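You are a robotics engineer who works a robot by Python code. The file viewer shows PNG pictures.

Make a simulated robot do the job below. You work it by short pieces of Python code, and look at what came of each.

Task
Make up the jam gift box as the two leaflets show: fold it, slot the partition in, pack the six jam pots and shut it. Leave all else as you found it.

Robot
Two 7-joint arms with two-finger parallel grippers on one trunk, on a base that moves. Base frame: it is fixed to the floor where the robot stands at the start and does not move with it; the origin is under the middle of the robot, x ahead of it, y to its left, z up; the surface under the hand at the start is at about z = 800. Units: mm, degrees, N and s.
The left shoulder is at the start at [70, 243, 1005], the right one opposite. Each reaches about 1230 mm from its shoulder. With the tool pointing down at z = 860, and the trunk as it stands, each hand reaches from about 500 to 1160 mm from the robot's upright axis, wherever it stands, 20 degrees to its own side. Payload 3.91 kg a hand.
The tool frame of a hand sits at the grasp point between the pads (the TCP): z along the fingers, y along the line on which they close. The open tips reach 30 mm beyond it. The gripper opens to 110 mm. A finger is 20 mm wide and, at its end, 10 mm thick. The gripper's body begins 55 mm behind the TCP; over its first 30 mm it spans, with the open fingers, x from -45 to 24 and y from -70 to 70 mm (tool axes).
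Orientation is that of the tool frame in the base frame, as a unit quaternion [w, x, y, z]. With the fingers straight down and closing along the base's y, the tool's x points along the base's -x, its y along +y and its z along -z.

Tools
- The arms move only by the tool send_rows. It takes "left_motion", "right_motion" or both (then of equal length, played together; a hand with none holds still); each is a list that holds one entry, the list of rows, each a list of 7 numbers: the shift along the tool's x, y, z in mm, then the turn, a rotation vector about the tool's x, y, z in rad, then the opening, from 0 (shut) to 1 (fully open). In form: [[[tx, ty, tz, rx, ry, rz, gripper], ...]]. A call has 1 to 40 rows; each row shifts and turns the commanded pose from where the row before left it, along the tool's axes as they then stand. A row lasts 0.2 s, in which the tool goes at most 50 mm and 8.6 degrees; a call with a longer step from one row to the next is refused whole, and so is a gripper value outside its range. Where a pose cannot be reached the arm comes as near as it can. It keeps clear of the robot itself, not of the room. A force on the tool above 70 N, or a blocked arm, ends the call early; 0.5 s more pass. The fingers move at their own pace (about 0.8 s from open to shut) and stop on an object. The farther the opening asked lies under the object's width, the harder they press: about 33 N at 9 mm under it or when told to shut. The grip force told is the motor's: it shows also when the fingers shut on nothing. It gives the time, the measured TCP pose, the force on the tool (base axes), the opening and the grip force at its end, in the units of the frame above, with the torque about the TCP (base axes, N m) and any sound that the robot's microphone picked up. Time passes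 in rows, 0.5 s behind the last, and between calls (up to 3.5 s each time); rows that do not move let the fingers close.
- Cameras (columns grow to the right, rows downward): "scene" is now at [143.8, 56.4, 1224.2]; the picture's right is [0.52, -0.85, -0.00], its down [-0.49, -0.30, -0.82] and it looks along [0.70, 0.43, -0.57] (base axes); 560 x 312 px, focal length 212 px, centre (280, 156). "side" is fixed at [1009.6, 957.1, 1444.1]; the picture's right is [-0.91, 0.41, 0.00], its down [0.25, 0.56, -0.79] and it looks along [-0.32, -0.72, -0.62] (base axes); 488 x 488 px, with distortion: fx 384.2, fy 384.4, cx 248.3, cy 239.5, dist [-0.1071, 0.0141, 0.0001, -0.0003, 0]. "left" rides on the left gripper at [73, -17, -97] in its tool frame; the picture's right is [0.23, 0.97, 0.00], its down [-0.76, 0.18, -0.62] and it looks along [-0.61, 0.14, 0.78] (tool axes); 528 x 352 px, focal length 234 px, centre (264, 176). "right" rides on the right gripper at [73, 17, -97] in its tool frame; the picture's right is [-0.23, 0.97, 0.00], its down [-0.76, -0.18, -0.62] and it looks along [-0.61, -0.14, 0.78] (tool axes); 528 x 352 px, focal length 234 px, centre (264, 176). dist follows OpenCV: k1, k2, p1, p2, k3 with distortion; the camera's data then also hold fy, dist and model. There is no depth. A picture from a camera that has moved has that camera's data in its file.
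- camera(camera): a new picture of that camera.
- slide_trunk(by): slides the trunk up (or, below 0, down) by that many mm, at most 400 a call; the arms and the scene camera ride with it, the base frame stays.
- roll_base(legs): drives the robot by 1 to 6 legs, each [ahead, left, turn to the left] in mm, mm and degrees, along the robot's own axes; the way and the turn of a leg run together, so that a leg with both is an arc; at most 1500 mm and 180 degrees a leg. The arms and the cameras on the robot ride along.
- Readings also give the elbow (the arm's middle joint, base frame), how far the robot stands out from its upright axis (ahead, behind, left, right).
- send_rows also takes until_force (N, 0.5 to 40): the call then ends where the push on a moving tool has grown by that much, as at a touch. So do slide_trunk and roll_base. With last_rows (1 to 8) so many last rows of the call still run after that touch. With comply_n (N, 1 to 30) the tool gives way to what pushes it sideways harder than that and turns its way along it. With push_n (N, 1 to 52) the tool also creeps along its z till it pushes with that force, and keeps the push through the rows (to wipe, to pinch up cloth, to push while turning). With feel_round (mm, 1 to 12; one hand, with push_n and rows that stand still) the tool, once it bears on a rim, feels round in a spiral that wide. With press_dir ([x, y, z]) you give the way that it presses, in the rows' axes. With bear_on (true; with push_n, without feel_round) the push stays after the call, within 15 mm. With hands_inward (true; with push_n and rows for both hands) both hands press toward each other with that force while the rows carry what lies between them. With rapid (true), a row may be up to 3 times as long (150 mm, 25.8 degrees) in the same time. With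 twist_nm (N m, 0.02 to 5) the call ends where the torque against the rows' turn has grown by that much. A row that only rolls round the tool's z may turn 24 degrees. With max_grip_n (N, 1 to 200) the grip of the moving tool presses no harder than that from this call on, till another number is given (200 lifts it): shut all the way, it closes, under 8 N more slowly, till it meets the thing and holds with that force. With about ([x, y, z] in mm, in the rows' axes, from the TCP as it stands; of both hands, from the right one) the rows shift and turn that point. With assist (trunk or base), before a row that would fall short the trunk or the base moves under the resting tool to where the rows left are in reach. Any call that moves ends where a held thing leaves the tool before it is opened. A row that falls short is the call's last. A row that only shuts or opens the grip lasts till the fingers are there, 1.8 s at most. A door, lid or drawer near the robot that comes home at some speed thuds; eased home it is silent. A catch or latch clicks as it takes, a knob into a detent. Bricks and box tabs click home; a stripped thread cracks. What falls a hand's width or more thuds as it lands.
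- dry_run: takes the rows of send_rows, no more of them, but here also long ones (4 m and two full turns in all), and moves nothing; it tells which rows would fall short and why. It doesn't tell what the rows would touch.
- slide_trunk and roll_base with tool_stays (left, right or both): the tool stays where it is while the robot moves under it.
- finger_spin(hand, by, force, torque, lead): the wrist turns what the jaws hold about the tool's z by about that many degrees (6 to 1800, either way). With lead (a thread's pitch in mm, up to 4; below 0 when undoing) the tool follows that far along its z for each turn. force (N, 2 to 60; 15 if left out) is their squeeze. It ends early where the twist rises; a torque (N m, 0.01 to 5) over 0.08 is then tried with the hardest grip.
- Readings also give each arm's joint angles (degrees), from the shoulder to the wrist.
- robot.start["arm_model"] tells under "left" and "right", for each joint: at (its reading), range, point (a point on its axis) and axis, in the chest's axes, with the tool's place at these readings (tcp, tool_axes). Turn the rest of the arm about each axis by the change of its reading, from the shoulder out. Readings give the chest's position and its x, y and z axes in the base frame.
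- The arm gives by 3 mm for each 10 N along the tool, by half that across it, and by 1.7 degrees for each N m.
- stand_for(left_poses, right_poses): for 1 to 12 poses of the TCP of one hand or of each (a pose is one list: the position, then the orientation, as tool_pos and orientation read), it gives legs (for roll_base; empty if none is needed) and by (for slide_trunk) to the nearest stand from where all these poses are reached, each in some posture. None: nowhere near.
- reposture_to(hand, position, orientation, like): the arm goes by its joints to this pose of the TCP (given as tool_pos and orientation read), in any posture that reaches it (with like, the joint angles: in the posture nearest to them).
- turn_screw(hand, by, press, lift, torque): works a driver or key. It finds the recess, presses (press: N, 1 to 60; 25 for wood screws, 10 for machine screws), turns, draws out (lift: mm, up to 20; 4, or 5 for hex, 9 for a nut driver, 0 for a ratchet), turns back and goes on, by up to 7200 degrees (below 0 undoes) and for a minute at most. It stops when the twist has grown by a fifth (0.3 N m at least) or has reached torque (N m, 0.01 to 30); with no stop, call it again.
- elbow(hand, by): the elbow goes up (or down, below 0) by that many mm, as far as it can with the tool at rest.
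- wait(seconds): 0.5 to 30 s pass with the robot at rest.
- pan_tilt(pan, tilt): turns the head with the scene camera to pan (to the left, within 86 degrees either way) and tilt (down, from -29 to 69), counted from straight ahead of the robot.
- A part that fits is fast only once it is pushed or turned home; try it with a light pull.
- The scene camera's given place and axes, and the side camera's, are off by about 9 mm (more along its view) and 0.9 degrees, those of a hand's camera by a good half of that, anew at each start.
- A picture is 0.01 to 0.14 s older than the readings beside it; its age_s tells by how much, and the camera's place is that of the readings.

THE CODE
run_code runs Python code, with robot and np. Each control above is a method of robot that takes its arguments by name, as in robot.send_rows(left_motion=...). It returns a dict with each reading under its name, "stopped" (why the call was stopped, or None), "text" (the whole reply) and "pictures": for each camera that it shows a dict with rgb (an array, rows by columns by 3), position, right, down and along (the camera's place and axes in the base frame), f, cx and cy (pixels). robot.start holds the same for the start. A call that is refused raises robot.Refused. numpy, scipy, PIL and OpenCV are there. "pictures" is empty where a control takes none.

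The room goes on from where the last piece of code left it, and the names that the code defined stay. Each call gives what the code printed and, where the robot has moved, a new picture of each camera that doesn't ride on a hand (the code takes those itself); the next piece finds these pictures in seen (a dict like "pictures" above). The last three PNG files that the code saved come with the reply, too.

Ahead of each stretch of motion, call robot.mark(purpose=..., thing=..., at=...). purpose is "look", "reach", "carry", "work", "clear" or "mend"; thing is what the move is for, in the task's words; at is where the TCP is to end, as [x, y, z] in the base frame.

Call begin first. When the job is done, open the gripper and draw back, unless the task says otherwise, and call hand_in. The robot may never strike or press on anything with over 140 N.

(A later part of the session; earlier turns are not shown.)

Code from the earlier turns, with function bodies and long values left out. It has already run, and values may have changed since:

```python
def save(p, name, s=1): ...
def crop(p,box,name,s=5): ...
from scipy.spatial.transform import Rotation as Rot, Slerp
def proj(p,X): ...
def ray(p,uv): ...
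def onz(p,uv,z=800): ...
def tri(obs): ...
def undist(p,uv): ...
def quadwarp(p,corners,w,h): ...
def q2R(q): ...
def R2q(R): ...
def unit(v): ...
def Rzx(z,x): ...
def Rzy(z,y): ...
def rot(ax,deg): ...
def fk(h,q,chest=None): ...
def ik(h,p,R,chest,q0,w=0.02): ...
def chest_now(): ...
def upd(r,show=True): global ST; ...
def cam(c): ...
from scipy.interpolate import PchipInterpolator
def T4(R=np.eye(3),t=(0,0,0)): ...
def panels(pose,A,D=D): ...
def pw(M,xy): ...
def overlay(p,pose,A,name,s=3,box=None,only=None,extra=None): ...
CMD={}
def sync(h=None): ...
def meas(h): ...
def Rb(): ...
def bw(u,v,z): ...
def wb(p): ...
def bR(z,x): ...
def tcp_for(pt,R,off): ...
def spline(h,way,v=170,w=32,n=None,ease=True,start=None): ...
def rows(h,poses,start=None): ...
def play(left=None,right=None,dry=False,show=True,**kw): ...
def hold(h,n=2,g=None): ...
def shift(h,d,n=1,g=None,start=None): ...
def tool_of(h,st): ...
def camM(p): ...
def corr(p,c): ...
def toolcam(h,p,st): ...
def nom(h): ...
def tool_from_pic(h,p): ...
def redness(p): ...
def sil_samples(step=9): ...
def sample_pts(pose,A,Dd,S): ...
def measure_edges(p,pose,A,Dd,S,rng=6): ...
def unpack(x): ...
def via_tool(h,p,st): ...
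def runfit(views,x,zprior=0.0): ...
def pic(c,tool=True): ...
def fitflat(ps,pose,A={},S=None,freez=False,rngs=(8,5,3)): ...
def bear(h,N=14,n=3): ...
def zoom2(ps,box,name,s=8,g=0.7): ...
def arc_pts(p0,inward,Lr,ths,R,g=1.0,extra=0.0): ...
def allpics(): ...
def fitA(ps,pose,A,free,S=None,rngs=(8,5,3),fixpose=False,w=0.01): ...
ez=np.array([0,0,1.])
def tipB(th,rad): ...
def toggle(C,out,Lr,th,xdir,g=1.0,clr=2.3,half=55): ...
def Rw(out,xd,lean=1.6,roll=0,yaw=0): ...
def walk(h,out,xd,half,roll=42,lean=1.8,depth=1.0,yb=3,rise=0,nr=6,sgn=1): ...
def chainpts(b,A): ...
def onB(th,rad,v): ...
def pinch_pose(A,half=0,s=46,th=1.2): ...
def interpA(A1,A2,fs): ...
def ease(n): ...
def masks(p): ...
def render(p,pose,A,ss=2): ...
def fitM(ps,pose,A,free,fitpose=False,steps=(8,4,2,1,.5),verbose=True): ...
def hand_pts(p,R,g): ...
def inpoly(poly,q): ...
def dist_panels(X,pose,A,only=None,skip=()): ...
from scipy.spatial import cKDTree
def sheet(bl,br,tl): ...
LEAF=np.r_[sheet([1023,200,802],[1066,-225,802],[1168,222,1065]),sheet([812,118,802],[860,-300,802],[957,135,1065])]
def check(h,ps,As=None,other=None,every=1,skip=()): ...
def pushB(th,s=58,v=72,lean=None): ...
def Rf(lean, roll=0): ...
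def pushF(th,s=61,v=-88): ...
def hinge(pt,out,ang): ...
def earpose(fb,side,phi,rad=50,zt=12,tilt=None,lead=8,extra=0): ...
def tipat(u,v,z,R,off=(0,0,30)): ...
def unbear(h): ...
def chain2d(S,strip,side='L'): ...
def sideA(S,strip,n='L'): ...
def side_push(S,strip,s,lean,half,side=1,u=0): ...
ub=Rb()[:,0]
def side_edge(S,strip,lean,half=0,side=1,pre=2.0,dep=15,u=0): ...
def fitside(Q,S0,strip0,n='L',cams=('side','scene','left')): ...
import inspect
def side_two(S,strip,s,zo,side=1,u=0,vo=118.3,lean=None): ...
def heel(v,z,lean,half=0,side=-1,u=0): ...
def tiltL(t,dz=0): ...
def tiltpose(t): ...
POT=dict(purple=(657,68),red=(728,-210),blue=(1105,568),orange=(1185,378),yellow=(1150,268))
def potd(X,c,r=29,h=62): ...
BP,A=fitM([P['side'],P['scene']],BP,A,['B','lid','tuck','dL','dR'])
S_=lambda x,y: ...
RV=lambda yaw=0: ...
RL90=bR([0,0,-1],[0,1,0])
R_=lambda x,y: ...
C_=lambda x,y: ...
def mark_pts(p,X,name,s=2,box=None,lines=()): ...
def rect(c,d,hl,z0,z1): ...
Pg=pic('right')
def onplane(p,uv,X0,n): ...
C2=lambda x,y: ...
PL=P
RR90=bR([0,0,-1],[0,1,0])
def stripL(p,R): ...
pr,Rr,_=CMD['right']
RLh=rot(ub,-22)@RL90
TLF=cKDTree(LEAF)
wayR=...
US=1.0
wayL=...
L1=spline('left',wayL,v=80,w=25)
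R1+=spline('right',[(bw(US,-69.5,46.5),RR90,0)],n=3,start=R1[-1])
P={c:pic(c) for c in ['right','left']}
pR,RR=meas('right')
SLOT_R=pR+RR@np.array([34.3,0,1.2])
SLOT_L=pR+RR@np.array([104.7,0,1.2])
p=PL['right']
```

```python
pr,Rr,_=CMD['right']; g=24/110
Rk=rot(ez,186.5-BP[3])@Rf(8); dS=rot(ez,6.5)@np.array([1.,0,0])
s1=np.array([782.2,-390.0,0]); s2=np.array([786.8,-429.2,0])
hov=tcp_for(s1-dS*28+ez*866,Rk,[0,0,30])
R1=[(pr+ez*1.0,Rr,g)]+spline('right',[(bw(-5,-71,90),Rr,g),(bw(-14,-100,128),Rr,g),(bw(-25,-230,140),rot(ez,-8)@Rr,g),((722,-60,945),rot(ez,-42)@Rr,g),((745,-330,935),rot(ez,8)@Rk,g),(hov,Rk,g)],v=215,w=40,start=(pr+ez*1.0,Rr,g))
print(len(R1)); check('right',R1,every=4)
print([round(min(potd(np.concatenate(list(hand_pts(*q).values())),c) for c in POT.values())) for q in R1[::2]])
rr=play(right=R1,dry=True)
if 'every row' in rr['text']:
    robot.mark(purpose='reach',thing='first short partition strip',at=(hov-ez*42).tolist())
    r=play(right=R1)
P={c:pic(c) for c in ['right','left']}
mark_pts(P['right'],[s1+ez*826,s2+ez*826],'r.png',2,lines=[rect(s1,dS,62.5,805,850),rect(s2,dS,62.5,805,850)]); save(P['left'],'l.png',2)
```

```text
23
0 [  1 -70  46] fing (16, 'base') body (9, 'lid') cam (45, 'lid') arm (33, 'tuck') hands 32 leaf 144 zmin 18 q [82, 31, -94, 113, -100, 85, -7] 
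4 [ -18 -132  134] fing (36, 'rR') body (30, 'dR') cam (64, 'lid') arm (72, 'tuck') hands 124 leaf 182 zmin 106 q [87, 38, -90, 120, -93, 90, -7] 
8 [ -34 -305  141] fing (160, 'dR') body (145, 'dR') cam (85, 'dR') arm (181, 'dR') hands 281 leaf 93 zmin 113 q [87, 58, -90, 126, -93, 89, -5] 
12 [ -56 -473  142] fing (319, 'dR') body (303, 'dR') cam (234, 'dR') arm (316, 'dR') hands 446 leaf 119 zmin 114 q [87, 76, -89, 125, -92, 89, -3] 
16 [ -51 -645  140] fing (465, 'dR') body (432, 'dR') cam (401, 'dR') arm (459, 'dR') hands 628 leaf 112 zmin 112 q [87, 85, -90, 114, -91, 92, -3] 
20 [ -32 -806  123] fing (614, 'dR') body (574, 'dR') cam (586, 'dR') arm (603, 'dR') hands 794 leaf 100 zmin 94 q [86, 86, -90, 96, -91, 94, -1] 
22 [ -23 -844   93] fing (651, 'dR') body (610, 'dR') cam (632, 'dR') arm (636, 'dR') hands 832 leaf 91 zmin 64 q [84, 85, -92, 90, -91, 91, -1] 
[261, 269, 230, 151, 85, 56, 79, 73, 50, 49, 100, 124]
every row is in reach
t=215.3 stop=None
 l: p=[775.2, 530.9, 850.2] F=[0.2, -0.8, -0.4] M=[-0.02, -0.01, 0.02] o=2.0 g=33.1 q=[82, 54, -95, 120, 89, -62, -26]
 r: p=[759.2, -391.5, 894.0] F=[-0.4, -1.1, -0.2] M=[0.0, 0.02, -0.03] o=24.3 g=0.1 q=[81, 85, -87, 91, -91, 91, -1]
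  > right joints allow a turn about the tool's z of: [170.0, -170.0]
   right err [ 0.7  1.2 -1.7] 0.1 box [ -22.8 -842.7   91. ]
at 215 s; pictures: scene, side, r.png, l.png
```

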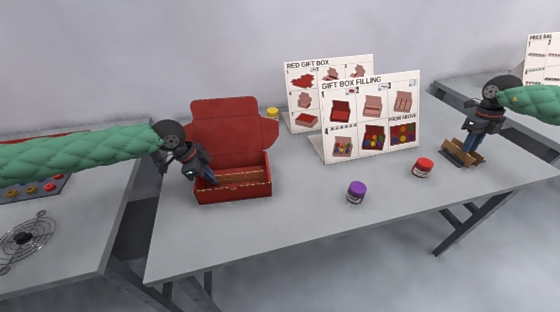

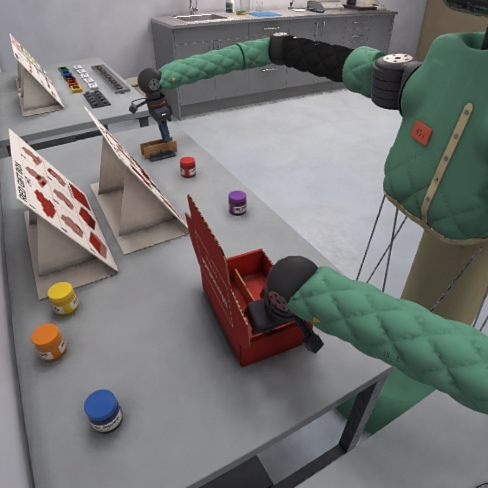

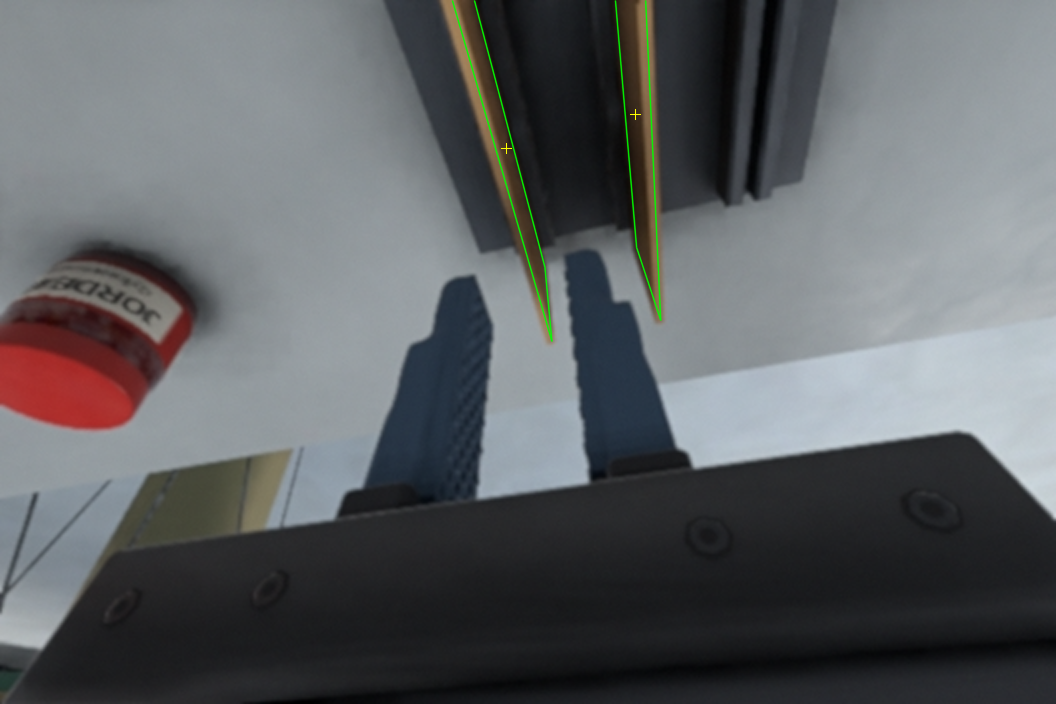

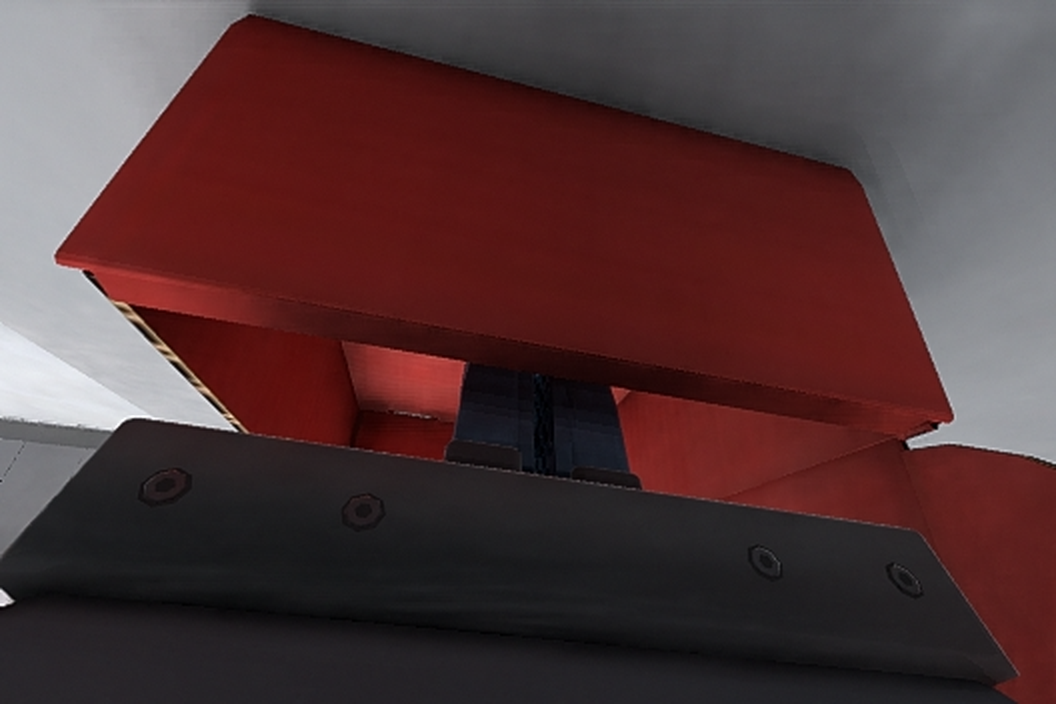

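```python
p=P['right']; a=onz(p,(550/2,343/2),850); b=onz(p,(447/2,0),850); print(a,b)
d_=unit(b-a); yaw=np.degrees(np.arctan2(d_[1],d_[0])); print(yaw)
Rk1=rot(ez,180+yaw-BP[3])@Rf(8); s1=a*[1,1,0]+d_*62.5
pg=tcp_for(s1-d_*28+ez*824,Rk1,[0,0,30]); sync('right'); print(pg-meas('right')[0])
R1=spline('right',[(pg+ez*22,Rk1,22/110),(pg,Rk1,18/110)],v=80); R1+=[(pg,Rk1,0.0)]
robot.mark(purpose='reach',thing='first short partition strip',at=pg.tolist())
r=play(right=R1)
Pg1=pic('right'); g1=meas('right')
if abs(r['right_ft_force'][2])<6 and r['right_opening']>0.5:
    robot.mark(purpose='carry',thing='first short partition strip',at=(pg+ez*40).tolist())
    r=play(right=spline('right',[(pg+ez*40,Rk1,0.0)],v=65))
P={c:pic(c) for c in ['right','scene','side']}; PS1=P
save(P['right'],'r.png',2); crop(P['scene'],(420,90,520,180),'sc.png',10); crop(P['right'],(215,40,295,175),'r2.png',7)
```

```text
[ 719.29 -396.28  850.  ] [ 824.37 -384.11  850.  ]
6.606338008022758
[ -1.49  -0.33 -40.29]
t=217.1 stop=None
 l: p=[775.1, 530.4, 850.6] F=[-1.2, -0.4, -0.7] M=[0.01, 0.01, 0.02] o=2.0 g=33.8 q=[81, 54, -95, 120, 89, -62, -26]
 r: p=[759.3, -391.4, 854.0] F=[0.4, -0.7, 0.8] M=[0.01, 0.02, 0.01] o=2.3 g=32.1 q=[80, 84, -92, 90, -91, 87, -1]
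  > right joints allow a turn about the tool's z of: [170.0, -170.0]
   right err [1.6 0.4 0.3] 0.3 box [ -22.7 -842.6   51. ]
t=218.6 stop=None
 l: p=[775.1, 530.6, 850.4] F=[0.5, 0.1, 0.3] M=[0.02, -0.03, 0.01] o=2.0 g=33.2 q=[81, 54, -95, 120, 89, -62, -26]
 r: p=[757.9, -390.2, 894.2] F=[0.2, 1.2, 0.1] M=[-0.01, 0.01, 0.01] o=2.4 g=32.7 q=[82, 85, -89, 91, -91, 91, -1]
  > right joints allow a turn about the tool's z of: [170.0, -170.0]
   right err [0.2 1.6 0.5] 0.3 box [ -24.1 -841.4   91.2]
at 219 s; pictures: scene, side, r.png, sc.png, r2.png
```

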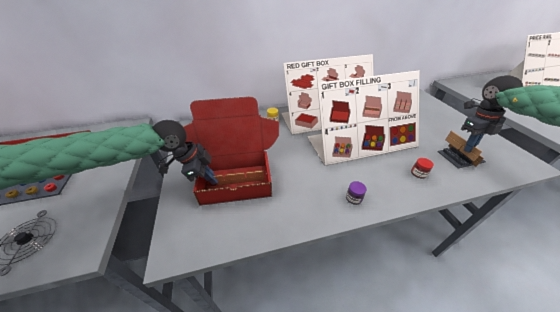

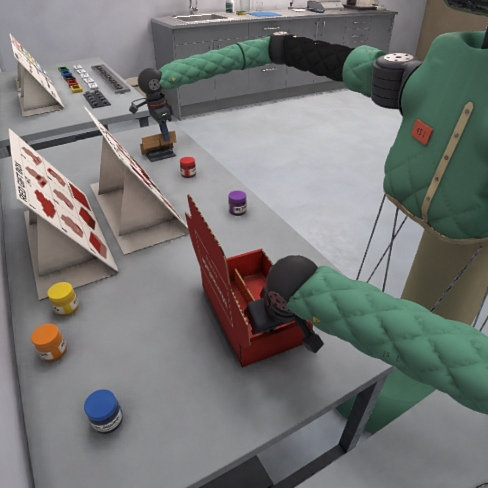

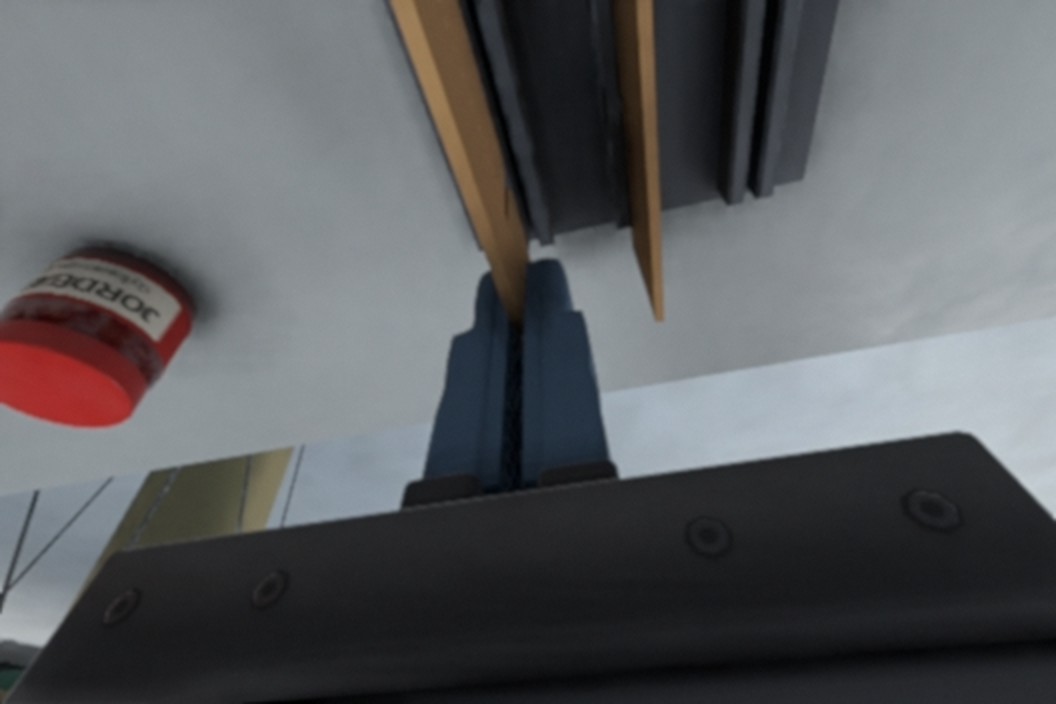

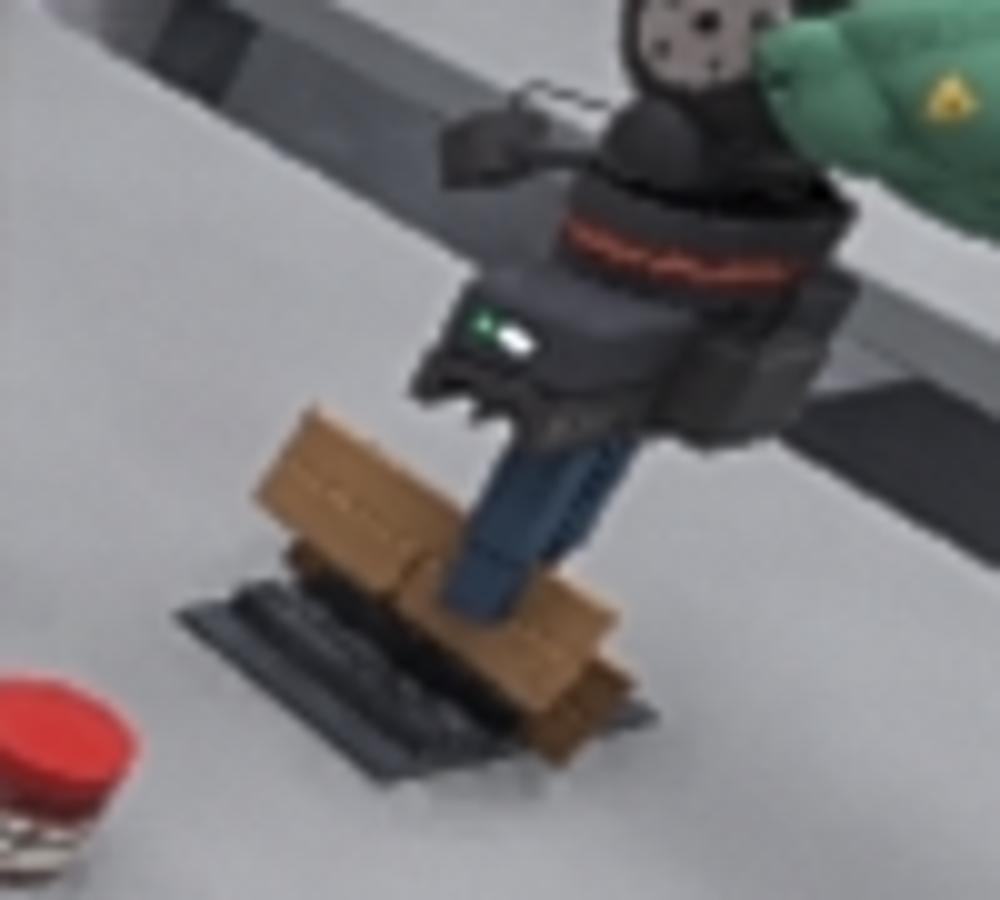

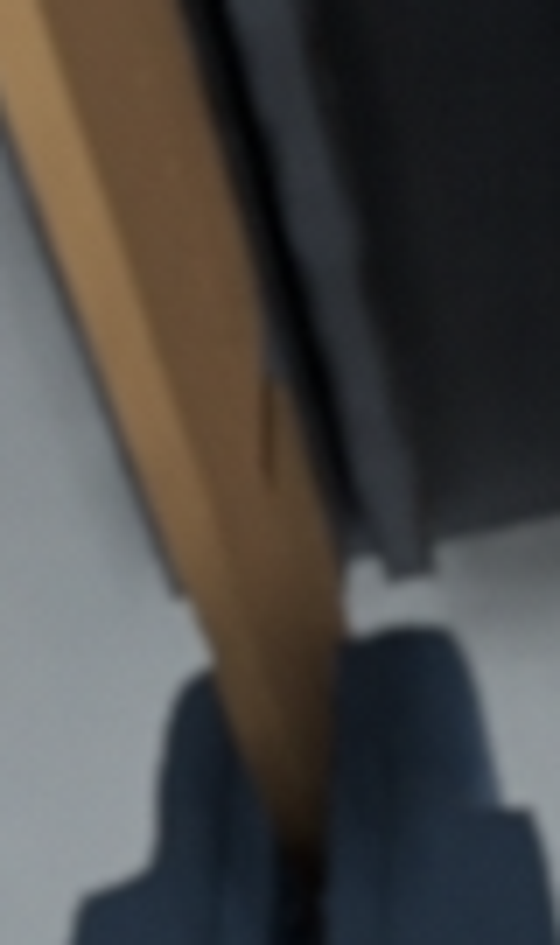

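```python
pt,Rt=meas('right'); Rlev=Rt@rot([0,1,0],8); print(Rlev[:,2])
for uv in [(215+258/7,40+440/7),(215+272/7,40+487/7)]:
    print('hand',Rlev.T@(onz(P['right'],uv,866.7)-pt))
for n,uv in [('mouth',(388,598)),('slot top',(430,558)),('far top',(313,405)),('far bot',(253,493)),('near top',(617,615)),('near bot',(537,712))]:
    print(n,Rlev.T@(onplane(P['scene'],(420+uv[0]/10,90+uv[1]/10),pt,Rt[:,1])-pt))
```

```text
[-0. -0. -1.]
hand [26.34  1.3  27.38]
hand [22.56  1.26 27.39]
mouth [23.21 -0.   47.94]
slot top [19.66 -0.   25.55]
far top [86.62  0.    2.37]
far bot [87.54 -0.   45.78]
near top [-39.71  -0.     3.78]
near bot [-39.95  -0.    49.49]
at 219 s; pictures: none, as the robot has not moved
```

```python
sync('right'); pr,Rr,_=CMD['right']; CMD['right']=(pr,Rr,0.0)
R8=Rf(8)
def stripS(p,R):
    Rl=R@rot([0,1,0],8); return p+np.array([[x,0,z] for x in np.linspace(-39,87.5,10) for z in (4,27,49.5)])@Rl.T
Ry=lambda a: rot(ez,a-180-BP[3])@R8
wayR=[(pr+np.array([-6,14,36]),Ry(12),0),((735,-250,950),Ry(42),0),((735,0,953),Ry(102),0),(bw(-5,-220,148),Ry(156),0),(bw(16,-100,140),Ry(178),0),(bw(23,-58,128),R8,0),(bw(25.3,-52,105),R8,0)]
R1=spline('right',wayR,v=190,w=41); print(len(R1))
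for i,q in enumerate(R1):
    X=stripS(q[0],q[1])
    if i%3==0 or i>len(R1)-8: print(i,np.round(wb(q[0])),dist_panels(X,BP,A),round(TLF.query(X)[0].min()),round(min(potd(X,c) for c in POT.values())))
check('right',R1,every=4)
rr=play(right=R1,dry=True)
```

```text
26
0 [ -26. -838.  106.] (662, 'dR') 88 150
3 [ -41. -765.  142.] (561, 'dR') 80 76
6 [ -45. -658.  148.] (430, 'dR') 94 39
9 [ -45. -558.  149.] (325, 'dR') 112 54
12 [ -44. -458.  150.] (249, 'dR') 127 53
15 [ -33. -357.  150.] (170, 'SR') 94 71
18 [ -11. -254.  149.] (96, 'SR') 81 144
19 [  -5. -219.  148.] (73, 'SR') 107 173
20 [   2. -183.  147.] (50, 'dR') 141 202
21 [   8. -146.  145.] (30, 'rR') 179 230
22 [  14. -109.  141.] (23, 'rR') 218 257
23 [ 21. -70. 134.] (18, 'F') 259 290
24 [ 24. -54. 120.] (8, 'F') 275 287
25 [ 25. -52. 105.] (9, 'F') 277 285
0 [ -26 -838  106] fing (657, 'dR') body (604, 'dR') cam (623, 'dR') arm (631, 'dR') hands 826 leaf 94 zmin 77 q [83, 85, -89, 91, -91, 92, -2] 
4 [ -45 -727  146] fing (547, 'dR') body (505, 'dR') cam (472, 'dR') arm (524, 'dR') hands 700 leaf 110 zmin 117 q [85, 85, -87, 106, -93, 96, -15] 
8 [ -45 -592  149] fing (423, 'dR') body (398, 'dR') cam (332, 'dR') arm (394, 'dR') hands 545 leaf 124 zmin 120 q [85, 80, -87, 118, -96, 96, -30] 
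12 [ -44 -458  150] fing (291, 'dR') body (258, 'dR') cam (211, 'dR') arm (282, 'dR') hands 415 leaf 119 zmin 121 q [86, 71, -88, 125, -98, 95, -46] 
16 [ -26 -323  149] fing (168, 'dR') body (117, 'dR') cam (158, 'dR') arm (189, 'dR') hands 300 leaf 97 zmin 121 q [86, 57, -88, 126, -100, 94, -64] 
20 [   2 -183  147] fing (62, 'dR') body (46, 'dR') cam (140, 'dR') arm (99, 'tuck') hands 185 leaf 151 zmin 118 q [87, 42, -89, 121, -101, 91, -84] 
24 [ 24 -54 120] fing (41, 'lid') body (23, 'lid') cam (124, 'F') arm (44, 'tuck') hands 62 leaf 171 zmin 91 q [85, 29, -91, 113, -103, 88, -96] 
25 [ 25 -52 105] fing (39, 'lid') body (21, 'lid') cam (109, 'F') arm (39, 'tuck') hands 54 leaf 165 zmin 76 q [85, 28, -91, 113, -104, 88, -96] 
every row is in reach
at 219 s; pictures: scene, side
```

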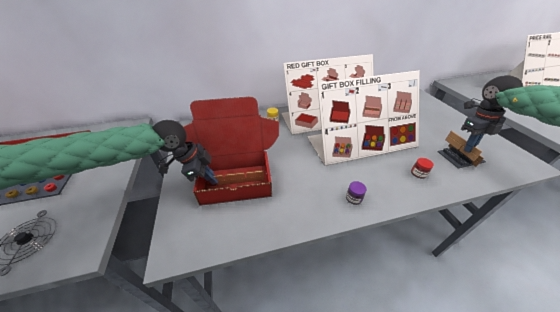

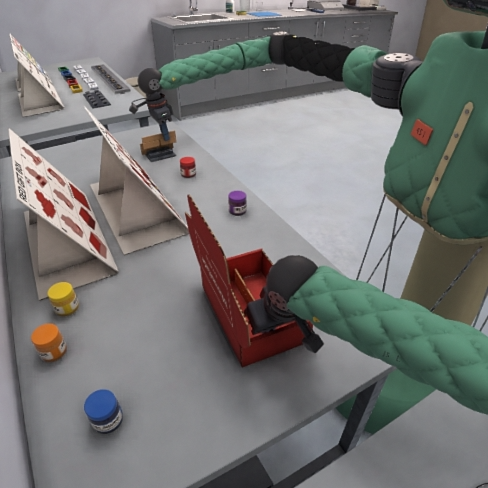

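```python
def join(h,parts,start=None):
    """parts: list of (way,v,w); one flowing path whose speed changes from part to part"""
    pts=[start or CMD[h]]; d=[0]
    for way,v,w in parts:
        for p,R,g in way:
            l=pts[-1]; q=(l[0] if p is None else np.array(p,float), l[1] if R is None else R, l[2] if g is None else g); pts.append(q)
            d.append(d[-1]+max(np.linalg.norm(q[0]-l[0])/v,np.degrees(Rot.from_matrix(l[1].T@q[1]).magnitude())/w,abs(l[2]-q[2])*0.8,1e-3))
    d=np.array(d); n=int(np.ceil(d[-1]/0.2))+1; wts=np.ones(n)
    if n>=5: wts[0]=wts[-1]=0.5
    s=np.clip(np.cumsum(wts)/wts.sum()*d[-1],0,d[-1])
    pos=PchipInterpolator(d,np.array([q[0] for q in pts]))(s); Rs=Slerp(d,Rot.from_matrix([q[1] for q in pts]))(s).as_matrix(); gs=np.interp(s,d,[q[2] for q in pts])
    return [(pos[i],Rs[i],float(gs[i])) for i in range(n)]
R1=join('right',[(wayR[:5],190,41),([(bw(24.5,-56,131),R8,0)],120,30),([(bw(25.3,-52,105),R8,0)],55,30)])
print(len(R1),max(np.linalg.norm(a[0]-b[0]) for a,b in zip(R1[:-1],R1[1:])))
robot.mark(purpose='carry',thing='first short partition strip',at=bw(25.3,-35,49.5).tolist())
r=play(right=R1)
P={c:pic(c) for c in ['right','scene','side','left']}
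save(P['right'],'r.png',2); crop(P['right'],(215,60,345,160),'r2.png',8); crop(P['scene'],(170,130,290,215),'sc.png',8)
```

```text
28 38.97678068250613
t=225.4 stop=None
 l: p=[775.5, 531.2, 851.1] F=[1.1, 0.3, -0.8] M=[0.02, 0.03, 0.01] o=2.0 g=33.0 q=[82, 54, -95, 120, 89, -62, -26]
 r: p=[797.7, 398.2, 911.3] F=[-0.2, 0.6, -0.4] M=[0.03, -0.02, -0.03] o=2.4 g=33.2 q=[85, 30, -90, 115, -104, 88, -95]
  > right joints allow a turn about the tool's z of: [280.0, -70.0]
   right err [-3.  -1.4  3.3] 0.3 box [ 22.3 -53.4 108.3]
at 225 s; pictures: scene, side, r.png, r2.png, sc.png
```

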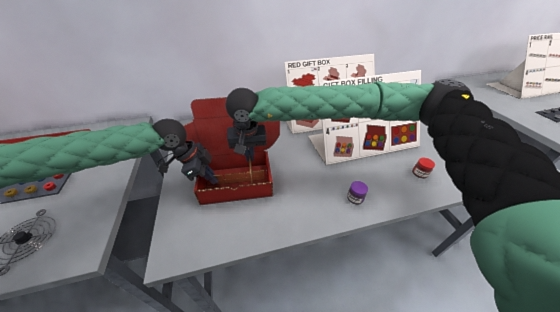

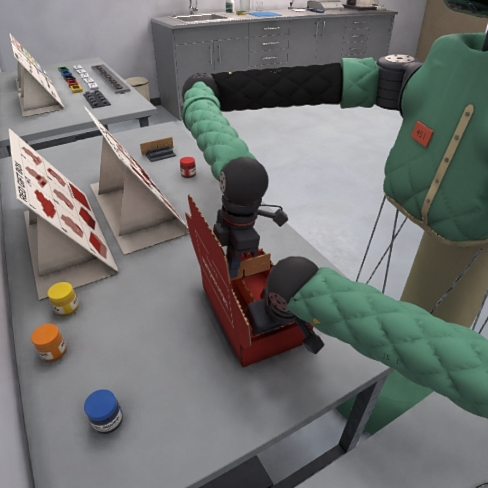

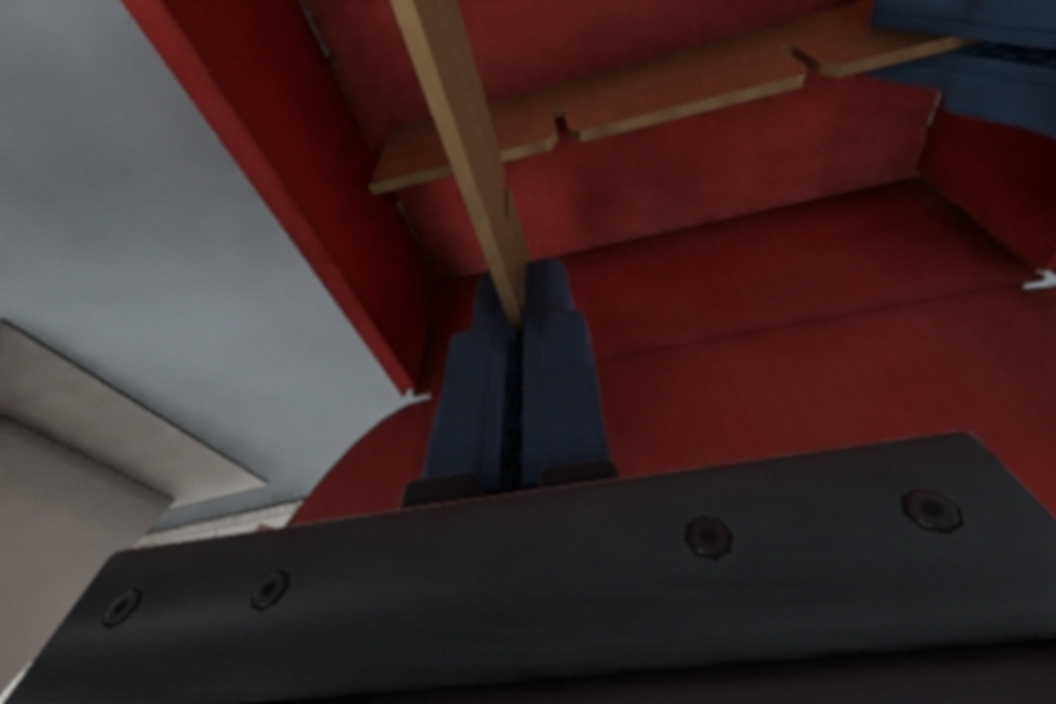

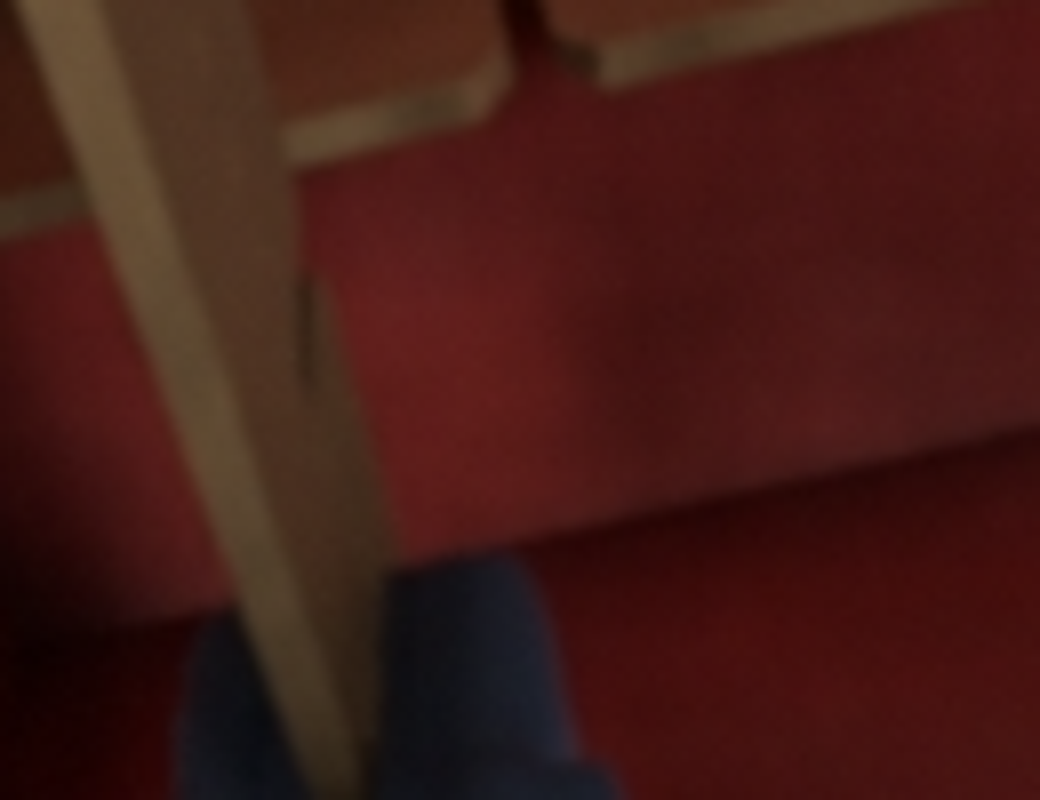

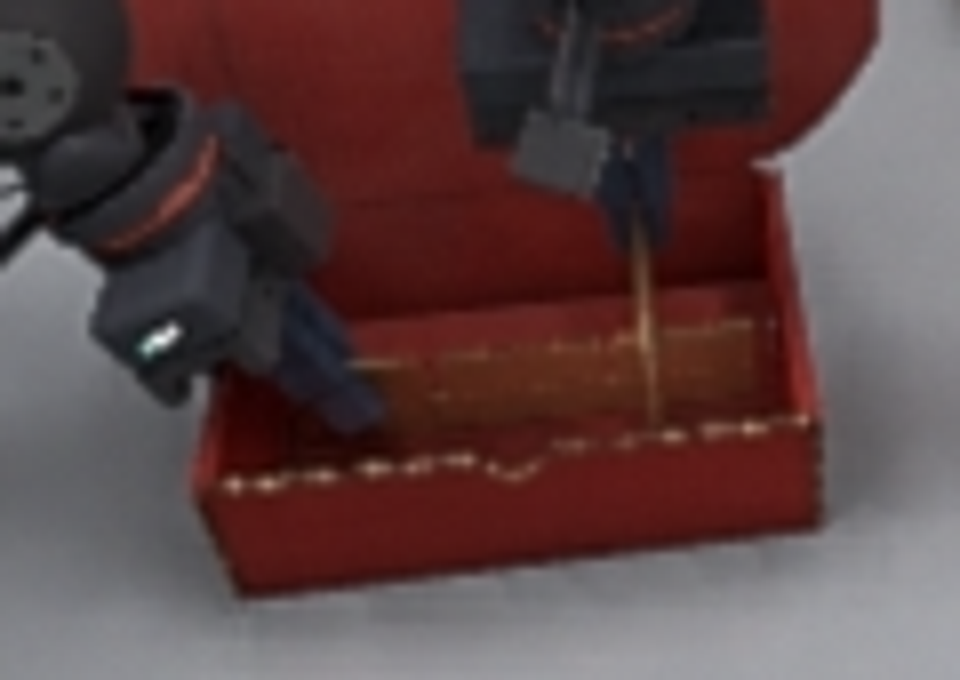

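```python
p=P['right']; pt,Rt=meas('right'); Rlev=Rt@rot([0,1,0],8)
crop(p,(385,15,435,55),'r.png',16); crop(p,(175,70,225,110),'r2.png',16)
for z in (845,847,849):
    a=onz(p,(215+478/8,60+100/8),z); b=onz(p,(215+598/8,60+70/8),z); c=onz(p,(802/2,79/2),z); d=onz(p,(837/2,71/2),z); e=onz(p,(371/2,189/2),z)
    print(z,wb((a+b)/2),np.linalg.norm(a-b),wb((c+d)/2),np.linalg.norm((c+d)/2-(a+b)/2),wb(e),Rlev.T@((a+b)/2-pt))
print(wb(onz(p,(215+525/8,58.5),824)))
print(Rlev)
```

```text
845 [  0.98 -34.33  42.  ] 9.225529916842286 [ 0.84 38.23 42.  ] 72.55992744872982 [  0.32 -97.49  42.  ] [21.35 18.7  66.39]
847 [  0.13 -34.36  44.  ] 9.096975605385454 [-0.01 37.19 44.  ] 71.54883197815944 [ -0.52 -96.64  44.  ] [22.2  18.68 64.39]
849 [ -0.72 -34.38  46.  ] 8.968421293928568 [-0.86 36.16 46.  ] 70.53773650758895 [ -1.36 -95.78  46.  ] [23.05 18.67 62.39]
[  1.76 -33.67  21.  ]
[[-1.   -0.01  0.  ]
 [-0.01  1.    0.01]
 [-0.    0.01 -1.  ]]
at 225 s; pictures: r.png, r2.png
```

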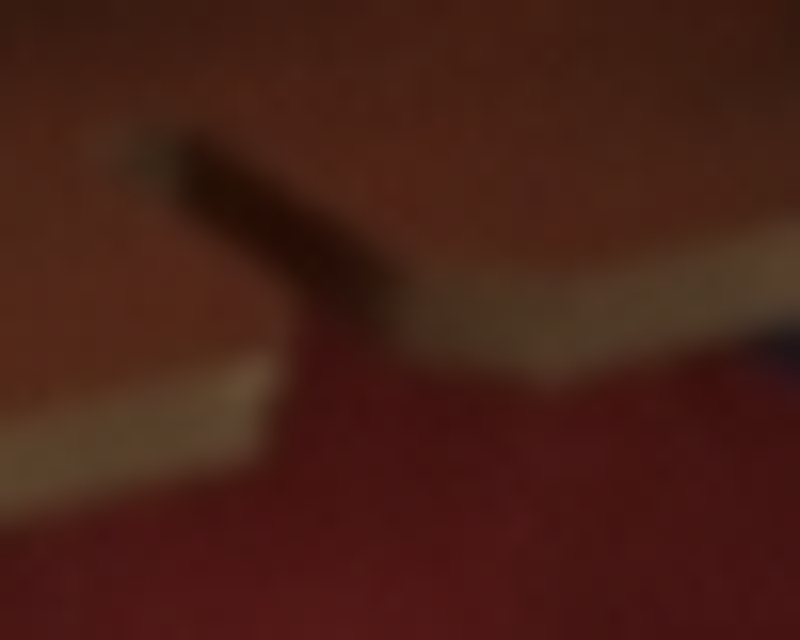

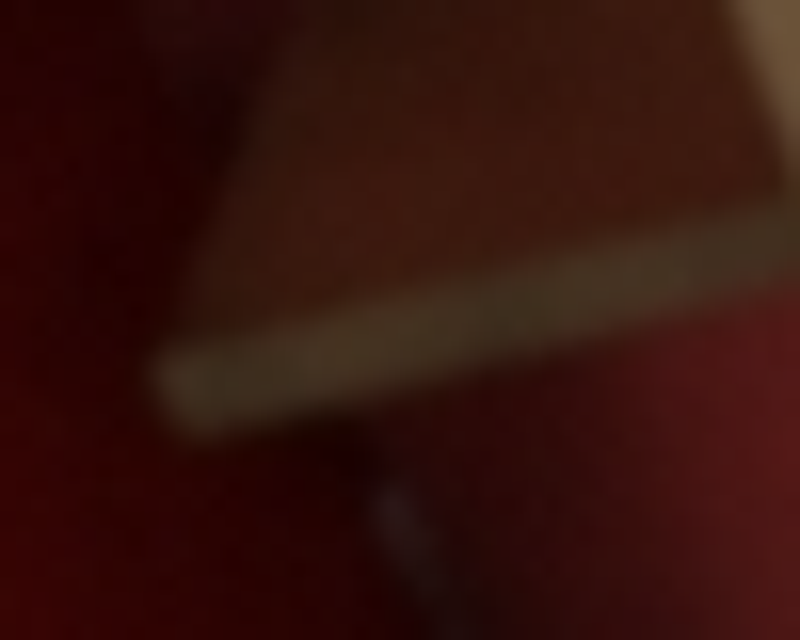

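```python
pc,Rc,_=CMD['right']
dxy=Rlev@np.array([-1.7,19.1,0]); dxy[2]=0
R1=spline('right',[(pc+dxy*0.8-ez*4,Rc,0),(pc+dxy-ez*9,Rc,0)],n=4)
robot.mark(purpose='work',thing='first short partition strip',at=(pc+dxy-ez*59.5).tolist())
r=play(right=R1,show=False)
r=play(right=shift('right',[0,0,-50.5],10),until_force=10)
P={c:pic(c) for c in ['right']}
save(P['right'],'r.png',2); crop(P['right'],(205,60,305,150),'r2.png',8)
```

```text
t=228.9 stop=None
 l: p=[775.8, 531.3, 850.9] F=[0.7, 0.6, -0.1] M=[0.09, -0.06, 0.14] o=2.0 g=33.4 q=[82, 54, -95, 120, 88, -62, -25]
 r: p=[801.7, 416.6, 851.6] F=[-0.5, -0.7, 0.4] M=[-0.01, 0.07, 0.0] o=2.4 g=32.6 q=[81, 28, -92, 112, -108, 86, -95]
  > right joints allow a turn about the tool's z of: [280.0, -80.0]
   right err [-0.5 -2.1  3.1] 0.3 box [ 26.5 -35.   48.6]
at 229 s; pictures: scene, side, r.png, r2.png
```

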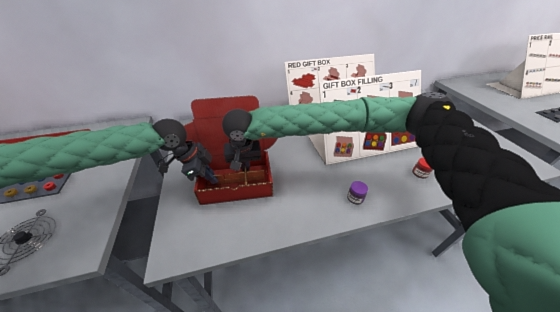

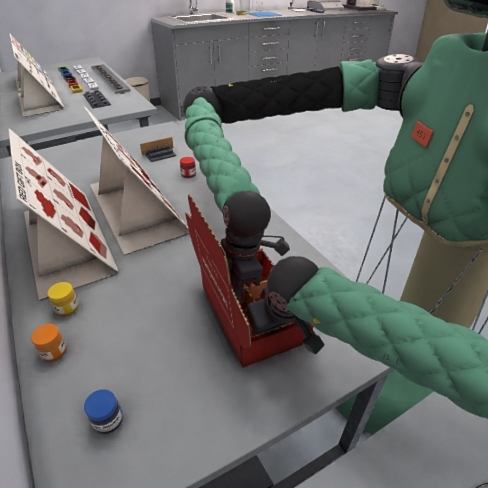

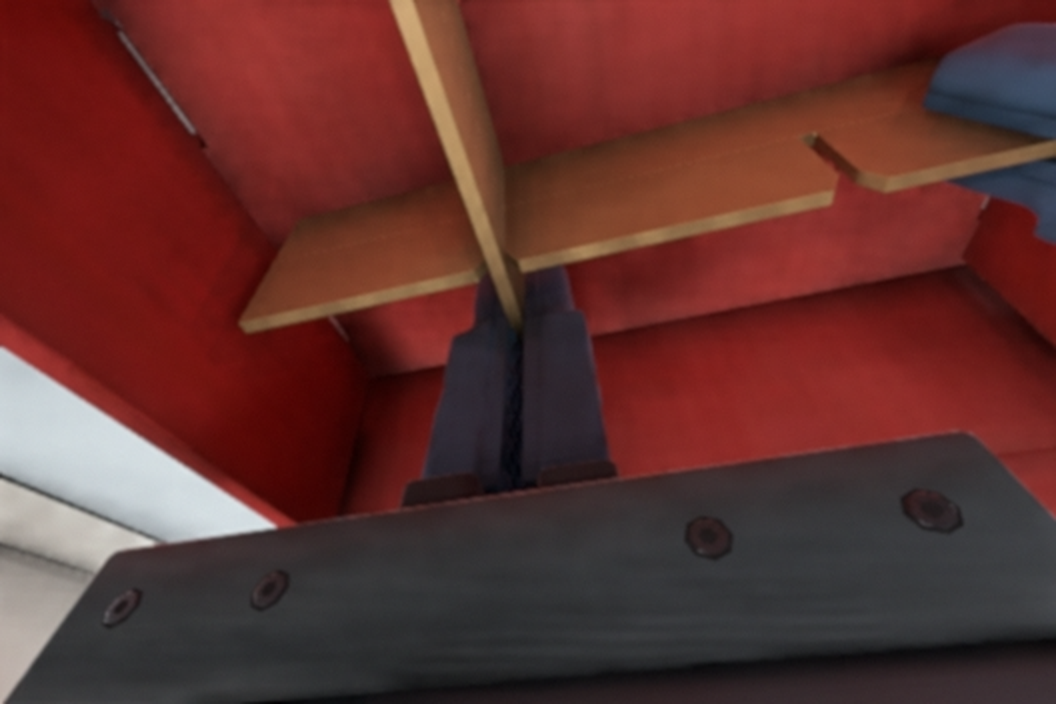

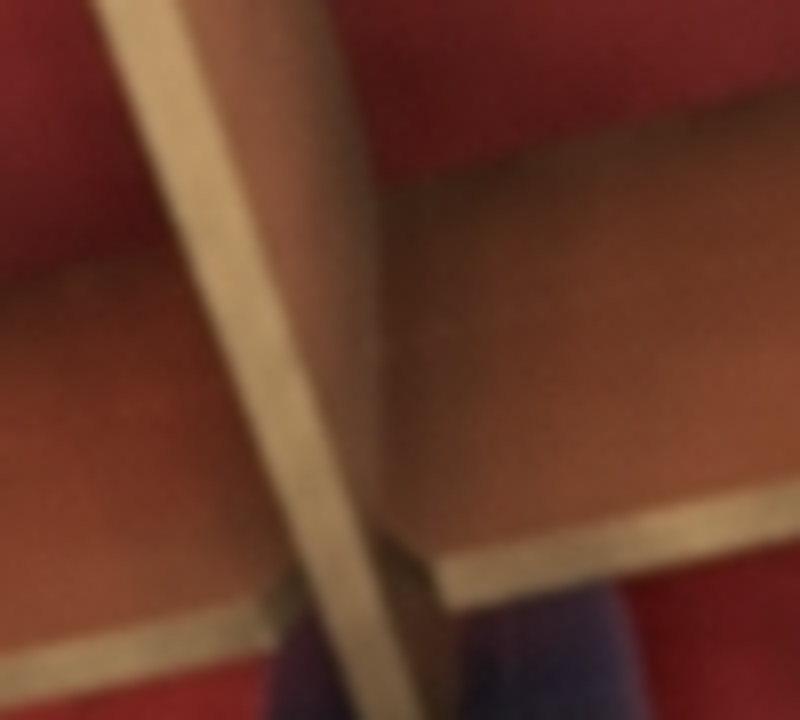

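```python
def circ(c,r,z,n=40):
    t=np.linspace(0,2*np.pi,n); return np.stack([c[0]+r*np.cos(t),c[1]+r*np.sin(t),np.full(n,z)],1)
PA={c:pic(c) for c in ['scene','side']}
crop(PS1['right'],(0,110,120,225),'r.png',8); crop(PA['side'],(20,270,140,445),'s.png',6); crop(PS1['scene'],(335,150,445,212),'sc.png',9)
```

```text
at 229 s; pictures: r.png, s.png, sc.png
```

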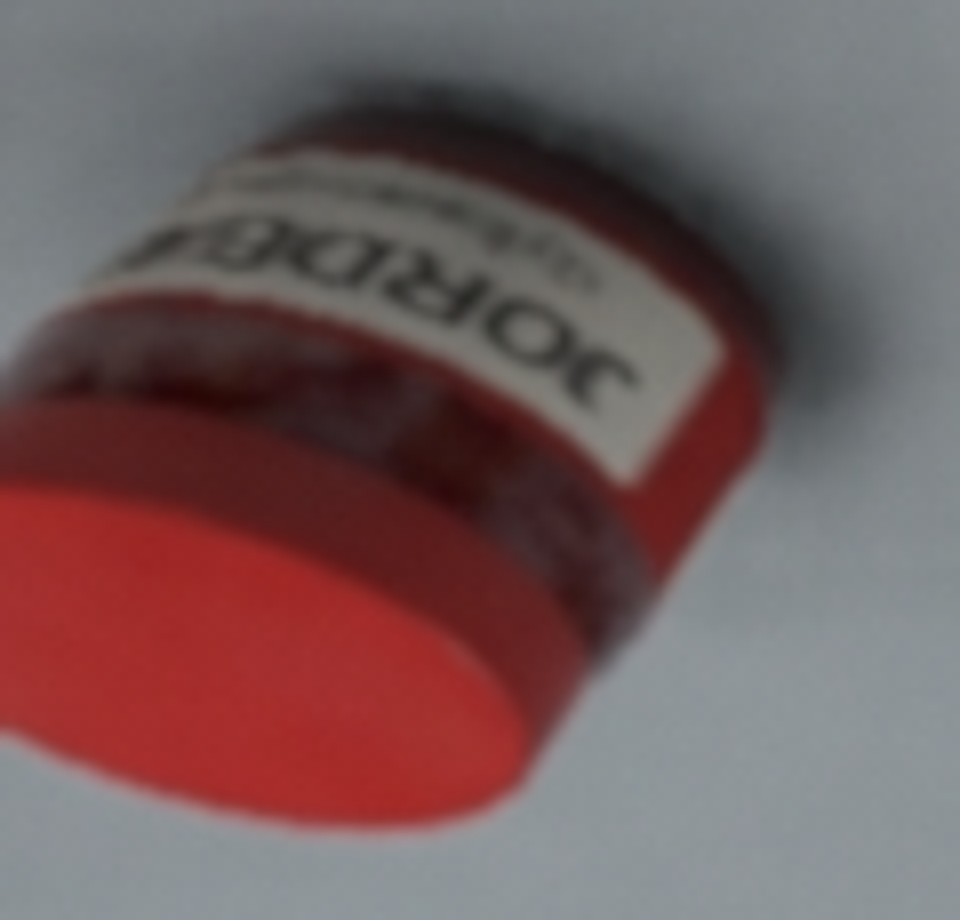

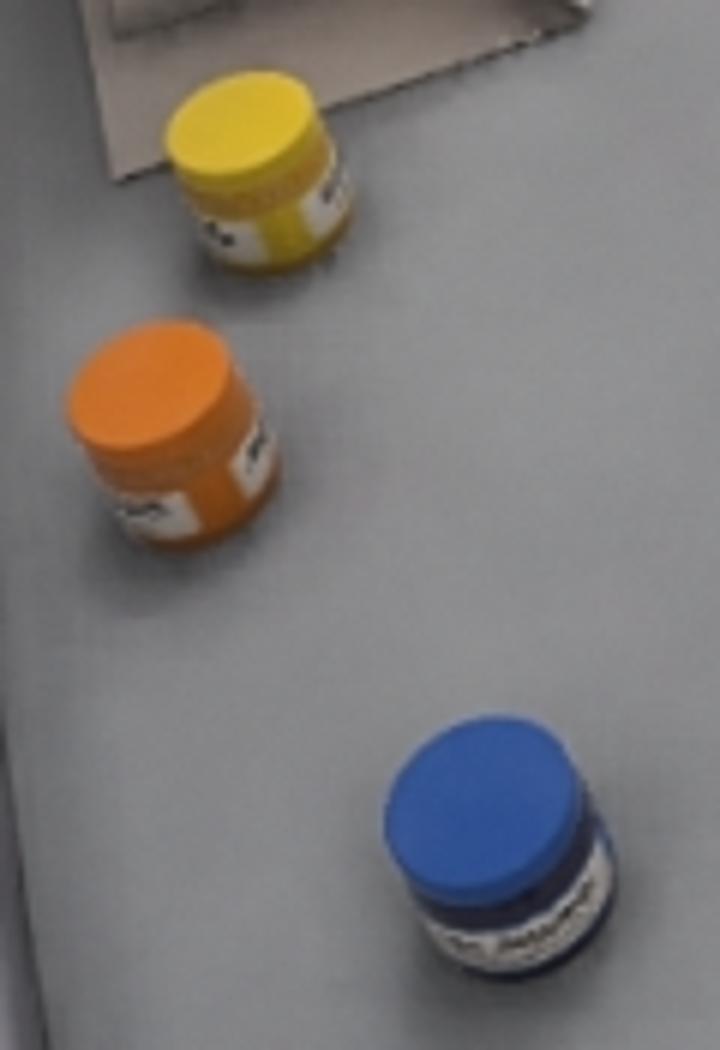

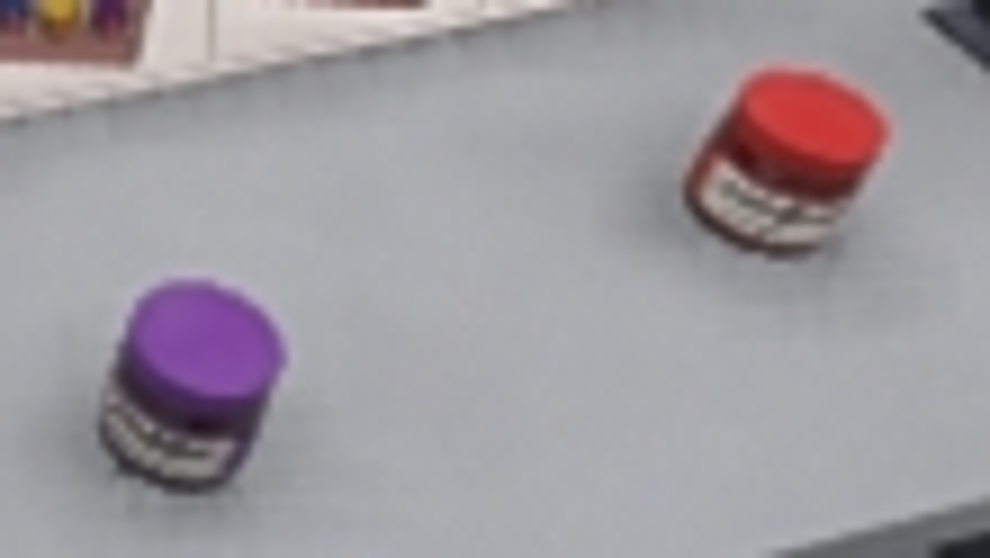

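```python
from scipy.optimize import least_squares
p=PS1['right']; U=lambda L:np.array([(x/8,110+y/8) for x,y in L])
top=U([(0,485),(130,497),(300,553),(440,632),(510,700),(533,750),(505,800),(420,828),(300,826),(150,795),(10,735)])
capb=U([(60,400),(170,398),(300,440),(450,512),(540,585),(585,650)])
bot=U([(300,120),(420,98),(560,140),(690,225),(765,320)])
side=U([(765,445),(660,600),(210,180),(60,320)])
ps_=PS1['scene']; ctr=[(335+812/9,150+118/9),(335+205/9,150+343/9)]
def dcirc(p,pts,c,r,z):
    uv=proj(p,circ(c,r,z,400)); return cKDTree(uv).query(pts)[0]
def dsil(p,pts,c,r):
    out=[]
    for uv in pts:
        d=ray(p,uv); n=unit(np.cross(d,ez)); out.append(abs((np.r_[c,0]-p['position'])@n)-r)
    return np.array(out)
def res(x):
    c=x[:2]; return np.r_[dcirc(p,top,c,x[2],800.5+x[3]),dcirc(p,capb,c,x[2],800.5+x[4]),0.4*dcirc(p,bot,c,x[5]-1.5,801),dsil(p,side,c,x[5]),0.7*(proj(ps_,np.r_[c,800.5+x[3]])-ctr[0])]
s=least_squares(res,[728,-210,27,56,44,29],diff_step=1e-4); print(s.x,np.round(s.fun,1))
Hp=s.x[3]
print('purple',onz(ps_,ctr[1],800.5+Hp),'red',onz(ps_,ctr[0],800.5+Hp))
for n,uv in [('yellow',(243,122)),('orange',(150,385)),('blue',(484,803))]: print(n,onz(PA['side'],(20+uv[0]/6,270+uv[1]/6),800.5+Hp))
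print(onz(PA['side'],(237.3,196.3),800.5+Hp),onz(PA['side'],(187.4,160.5),800.5+Hp))
print(LEAF.min(0),LEAF.max(0),len(LEAF))
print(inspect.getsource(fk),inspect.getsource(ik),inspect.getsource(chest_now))
```

```text
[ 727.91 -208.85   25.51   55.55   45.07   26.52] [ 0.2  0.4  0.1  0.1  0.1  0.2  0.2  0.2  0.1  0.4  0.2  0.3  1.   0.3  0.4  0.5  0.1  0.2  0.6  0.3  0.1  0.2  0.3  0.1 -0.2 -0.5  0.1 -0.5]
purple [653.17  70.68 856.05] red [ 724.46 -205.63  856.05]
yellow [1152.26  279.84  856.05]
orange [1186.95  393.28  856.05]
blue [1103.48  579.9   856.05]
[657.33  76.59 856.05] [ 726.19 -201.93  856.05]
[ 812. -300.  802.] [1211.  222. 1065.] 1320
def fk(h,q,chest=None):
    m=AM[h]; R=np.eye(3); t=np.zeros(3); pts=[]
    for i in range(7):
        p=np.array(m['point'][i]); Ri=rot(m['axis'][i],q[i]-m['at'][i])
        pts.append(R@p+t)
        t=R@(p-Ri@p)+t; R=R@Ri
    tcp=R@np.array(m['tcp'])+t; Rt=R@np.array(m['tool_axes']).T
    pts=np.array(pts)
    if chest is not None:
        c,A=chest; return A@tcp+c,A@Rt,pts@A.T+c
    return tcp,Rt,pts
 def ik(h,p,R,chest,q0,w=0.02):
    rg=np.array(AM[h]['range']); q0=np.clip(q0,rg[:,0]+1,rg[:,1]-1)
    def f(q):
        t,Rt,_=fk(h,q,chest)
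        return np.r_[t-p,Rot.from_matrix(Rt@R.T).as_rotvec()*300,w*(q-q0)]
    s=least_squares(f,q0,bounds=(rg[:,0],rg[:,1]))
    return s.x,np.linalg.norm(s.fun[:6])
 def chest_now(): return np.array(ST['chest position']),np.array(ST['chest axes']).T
at 229 s; pictures: none, as the robot has not moved
```

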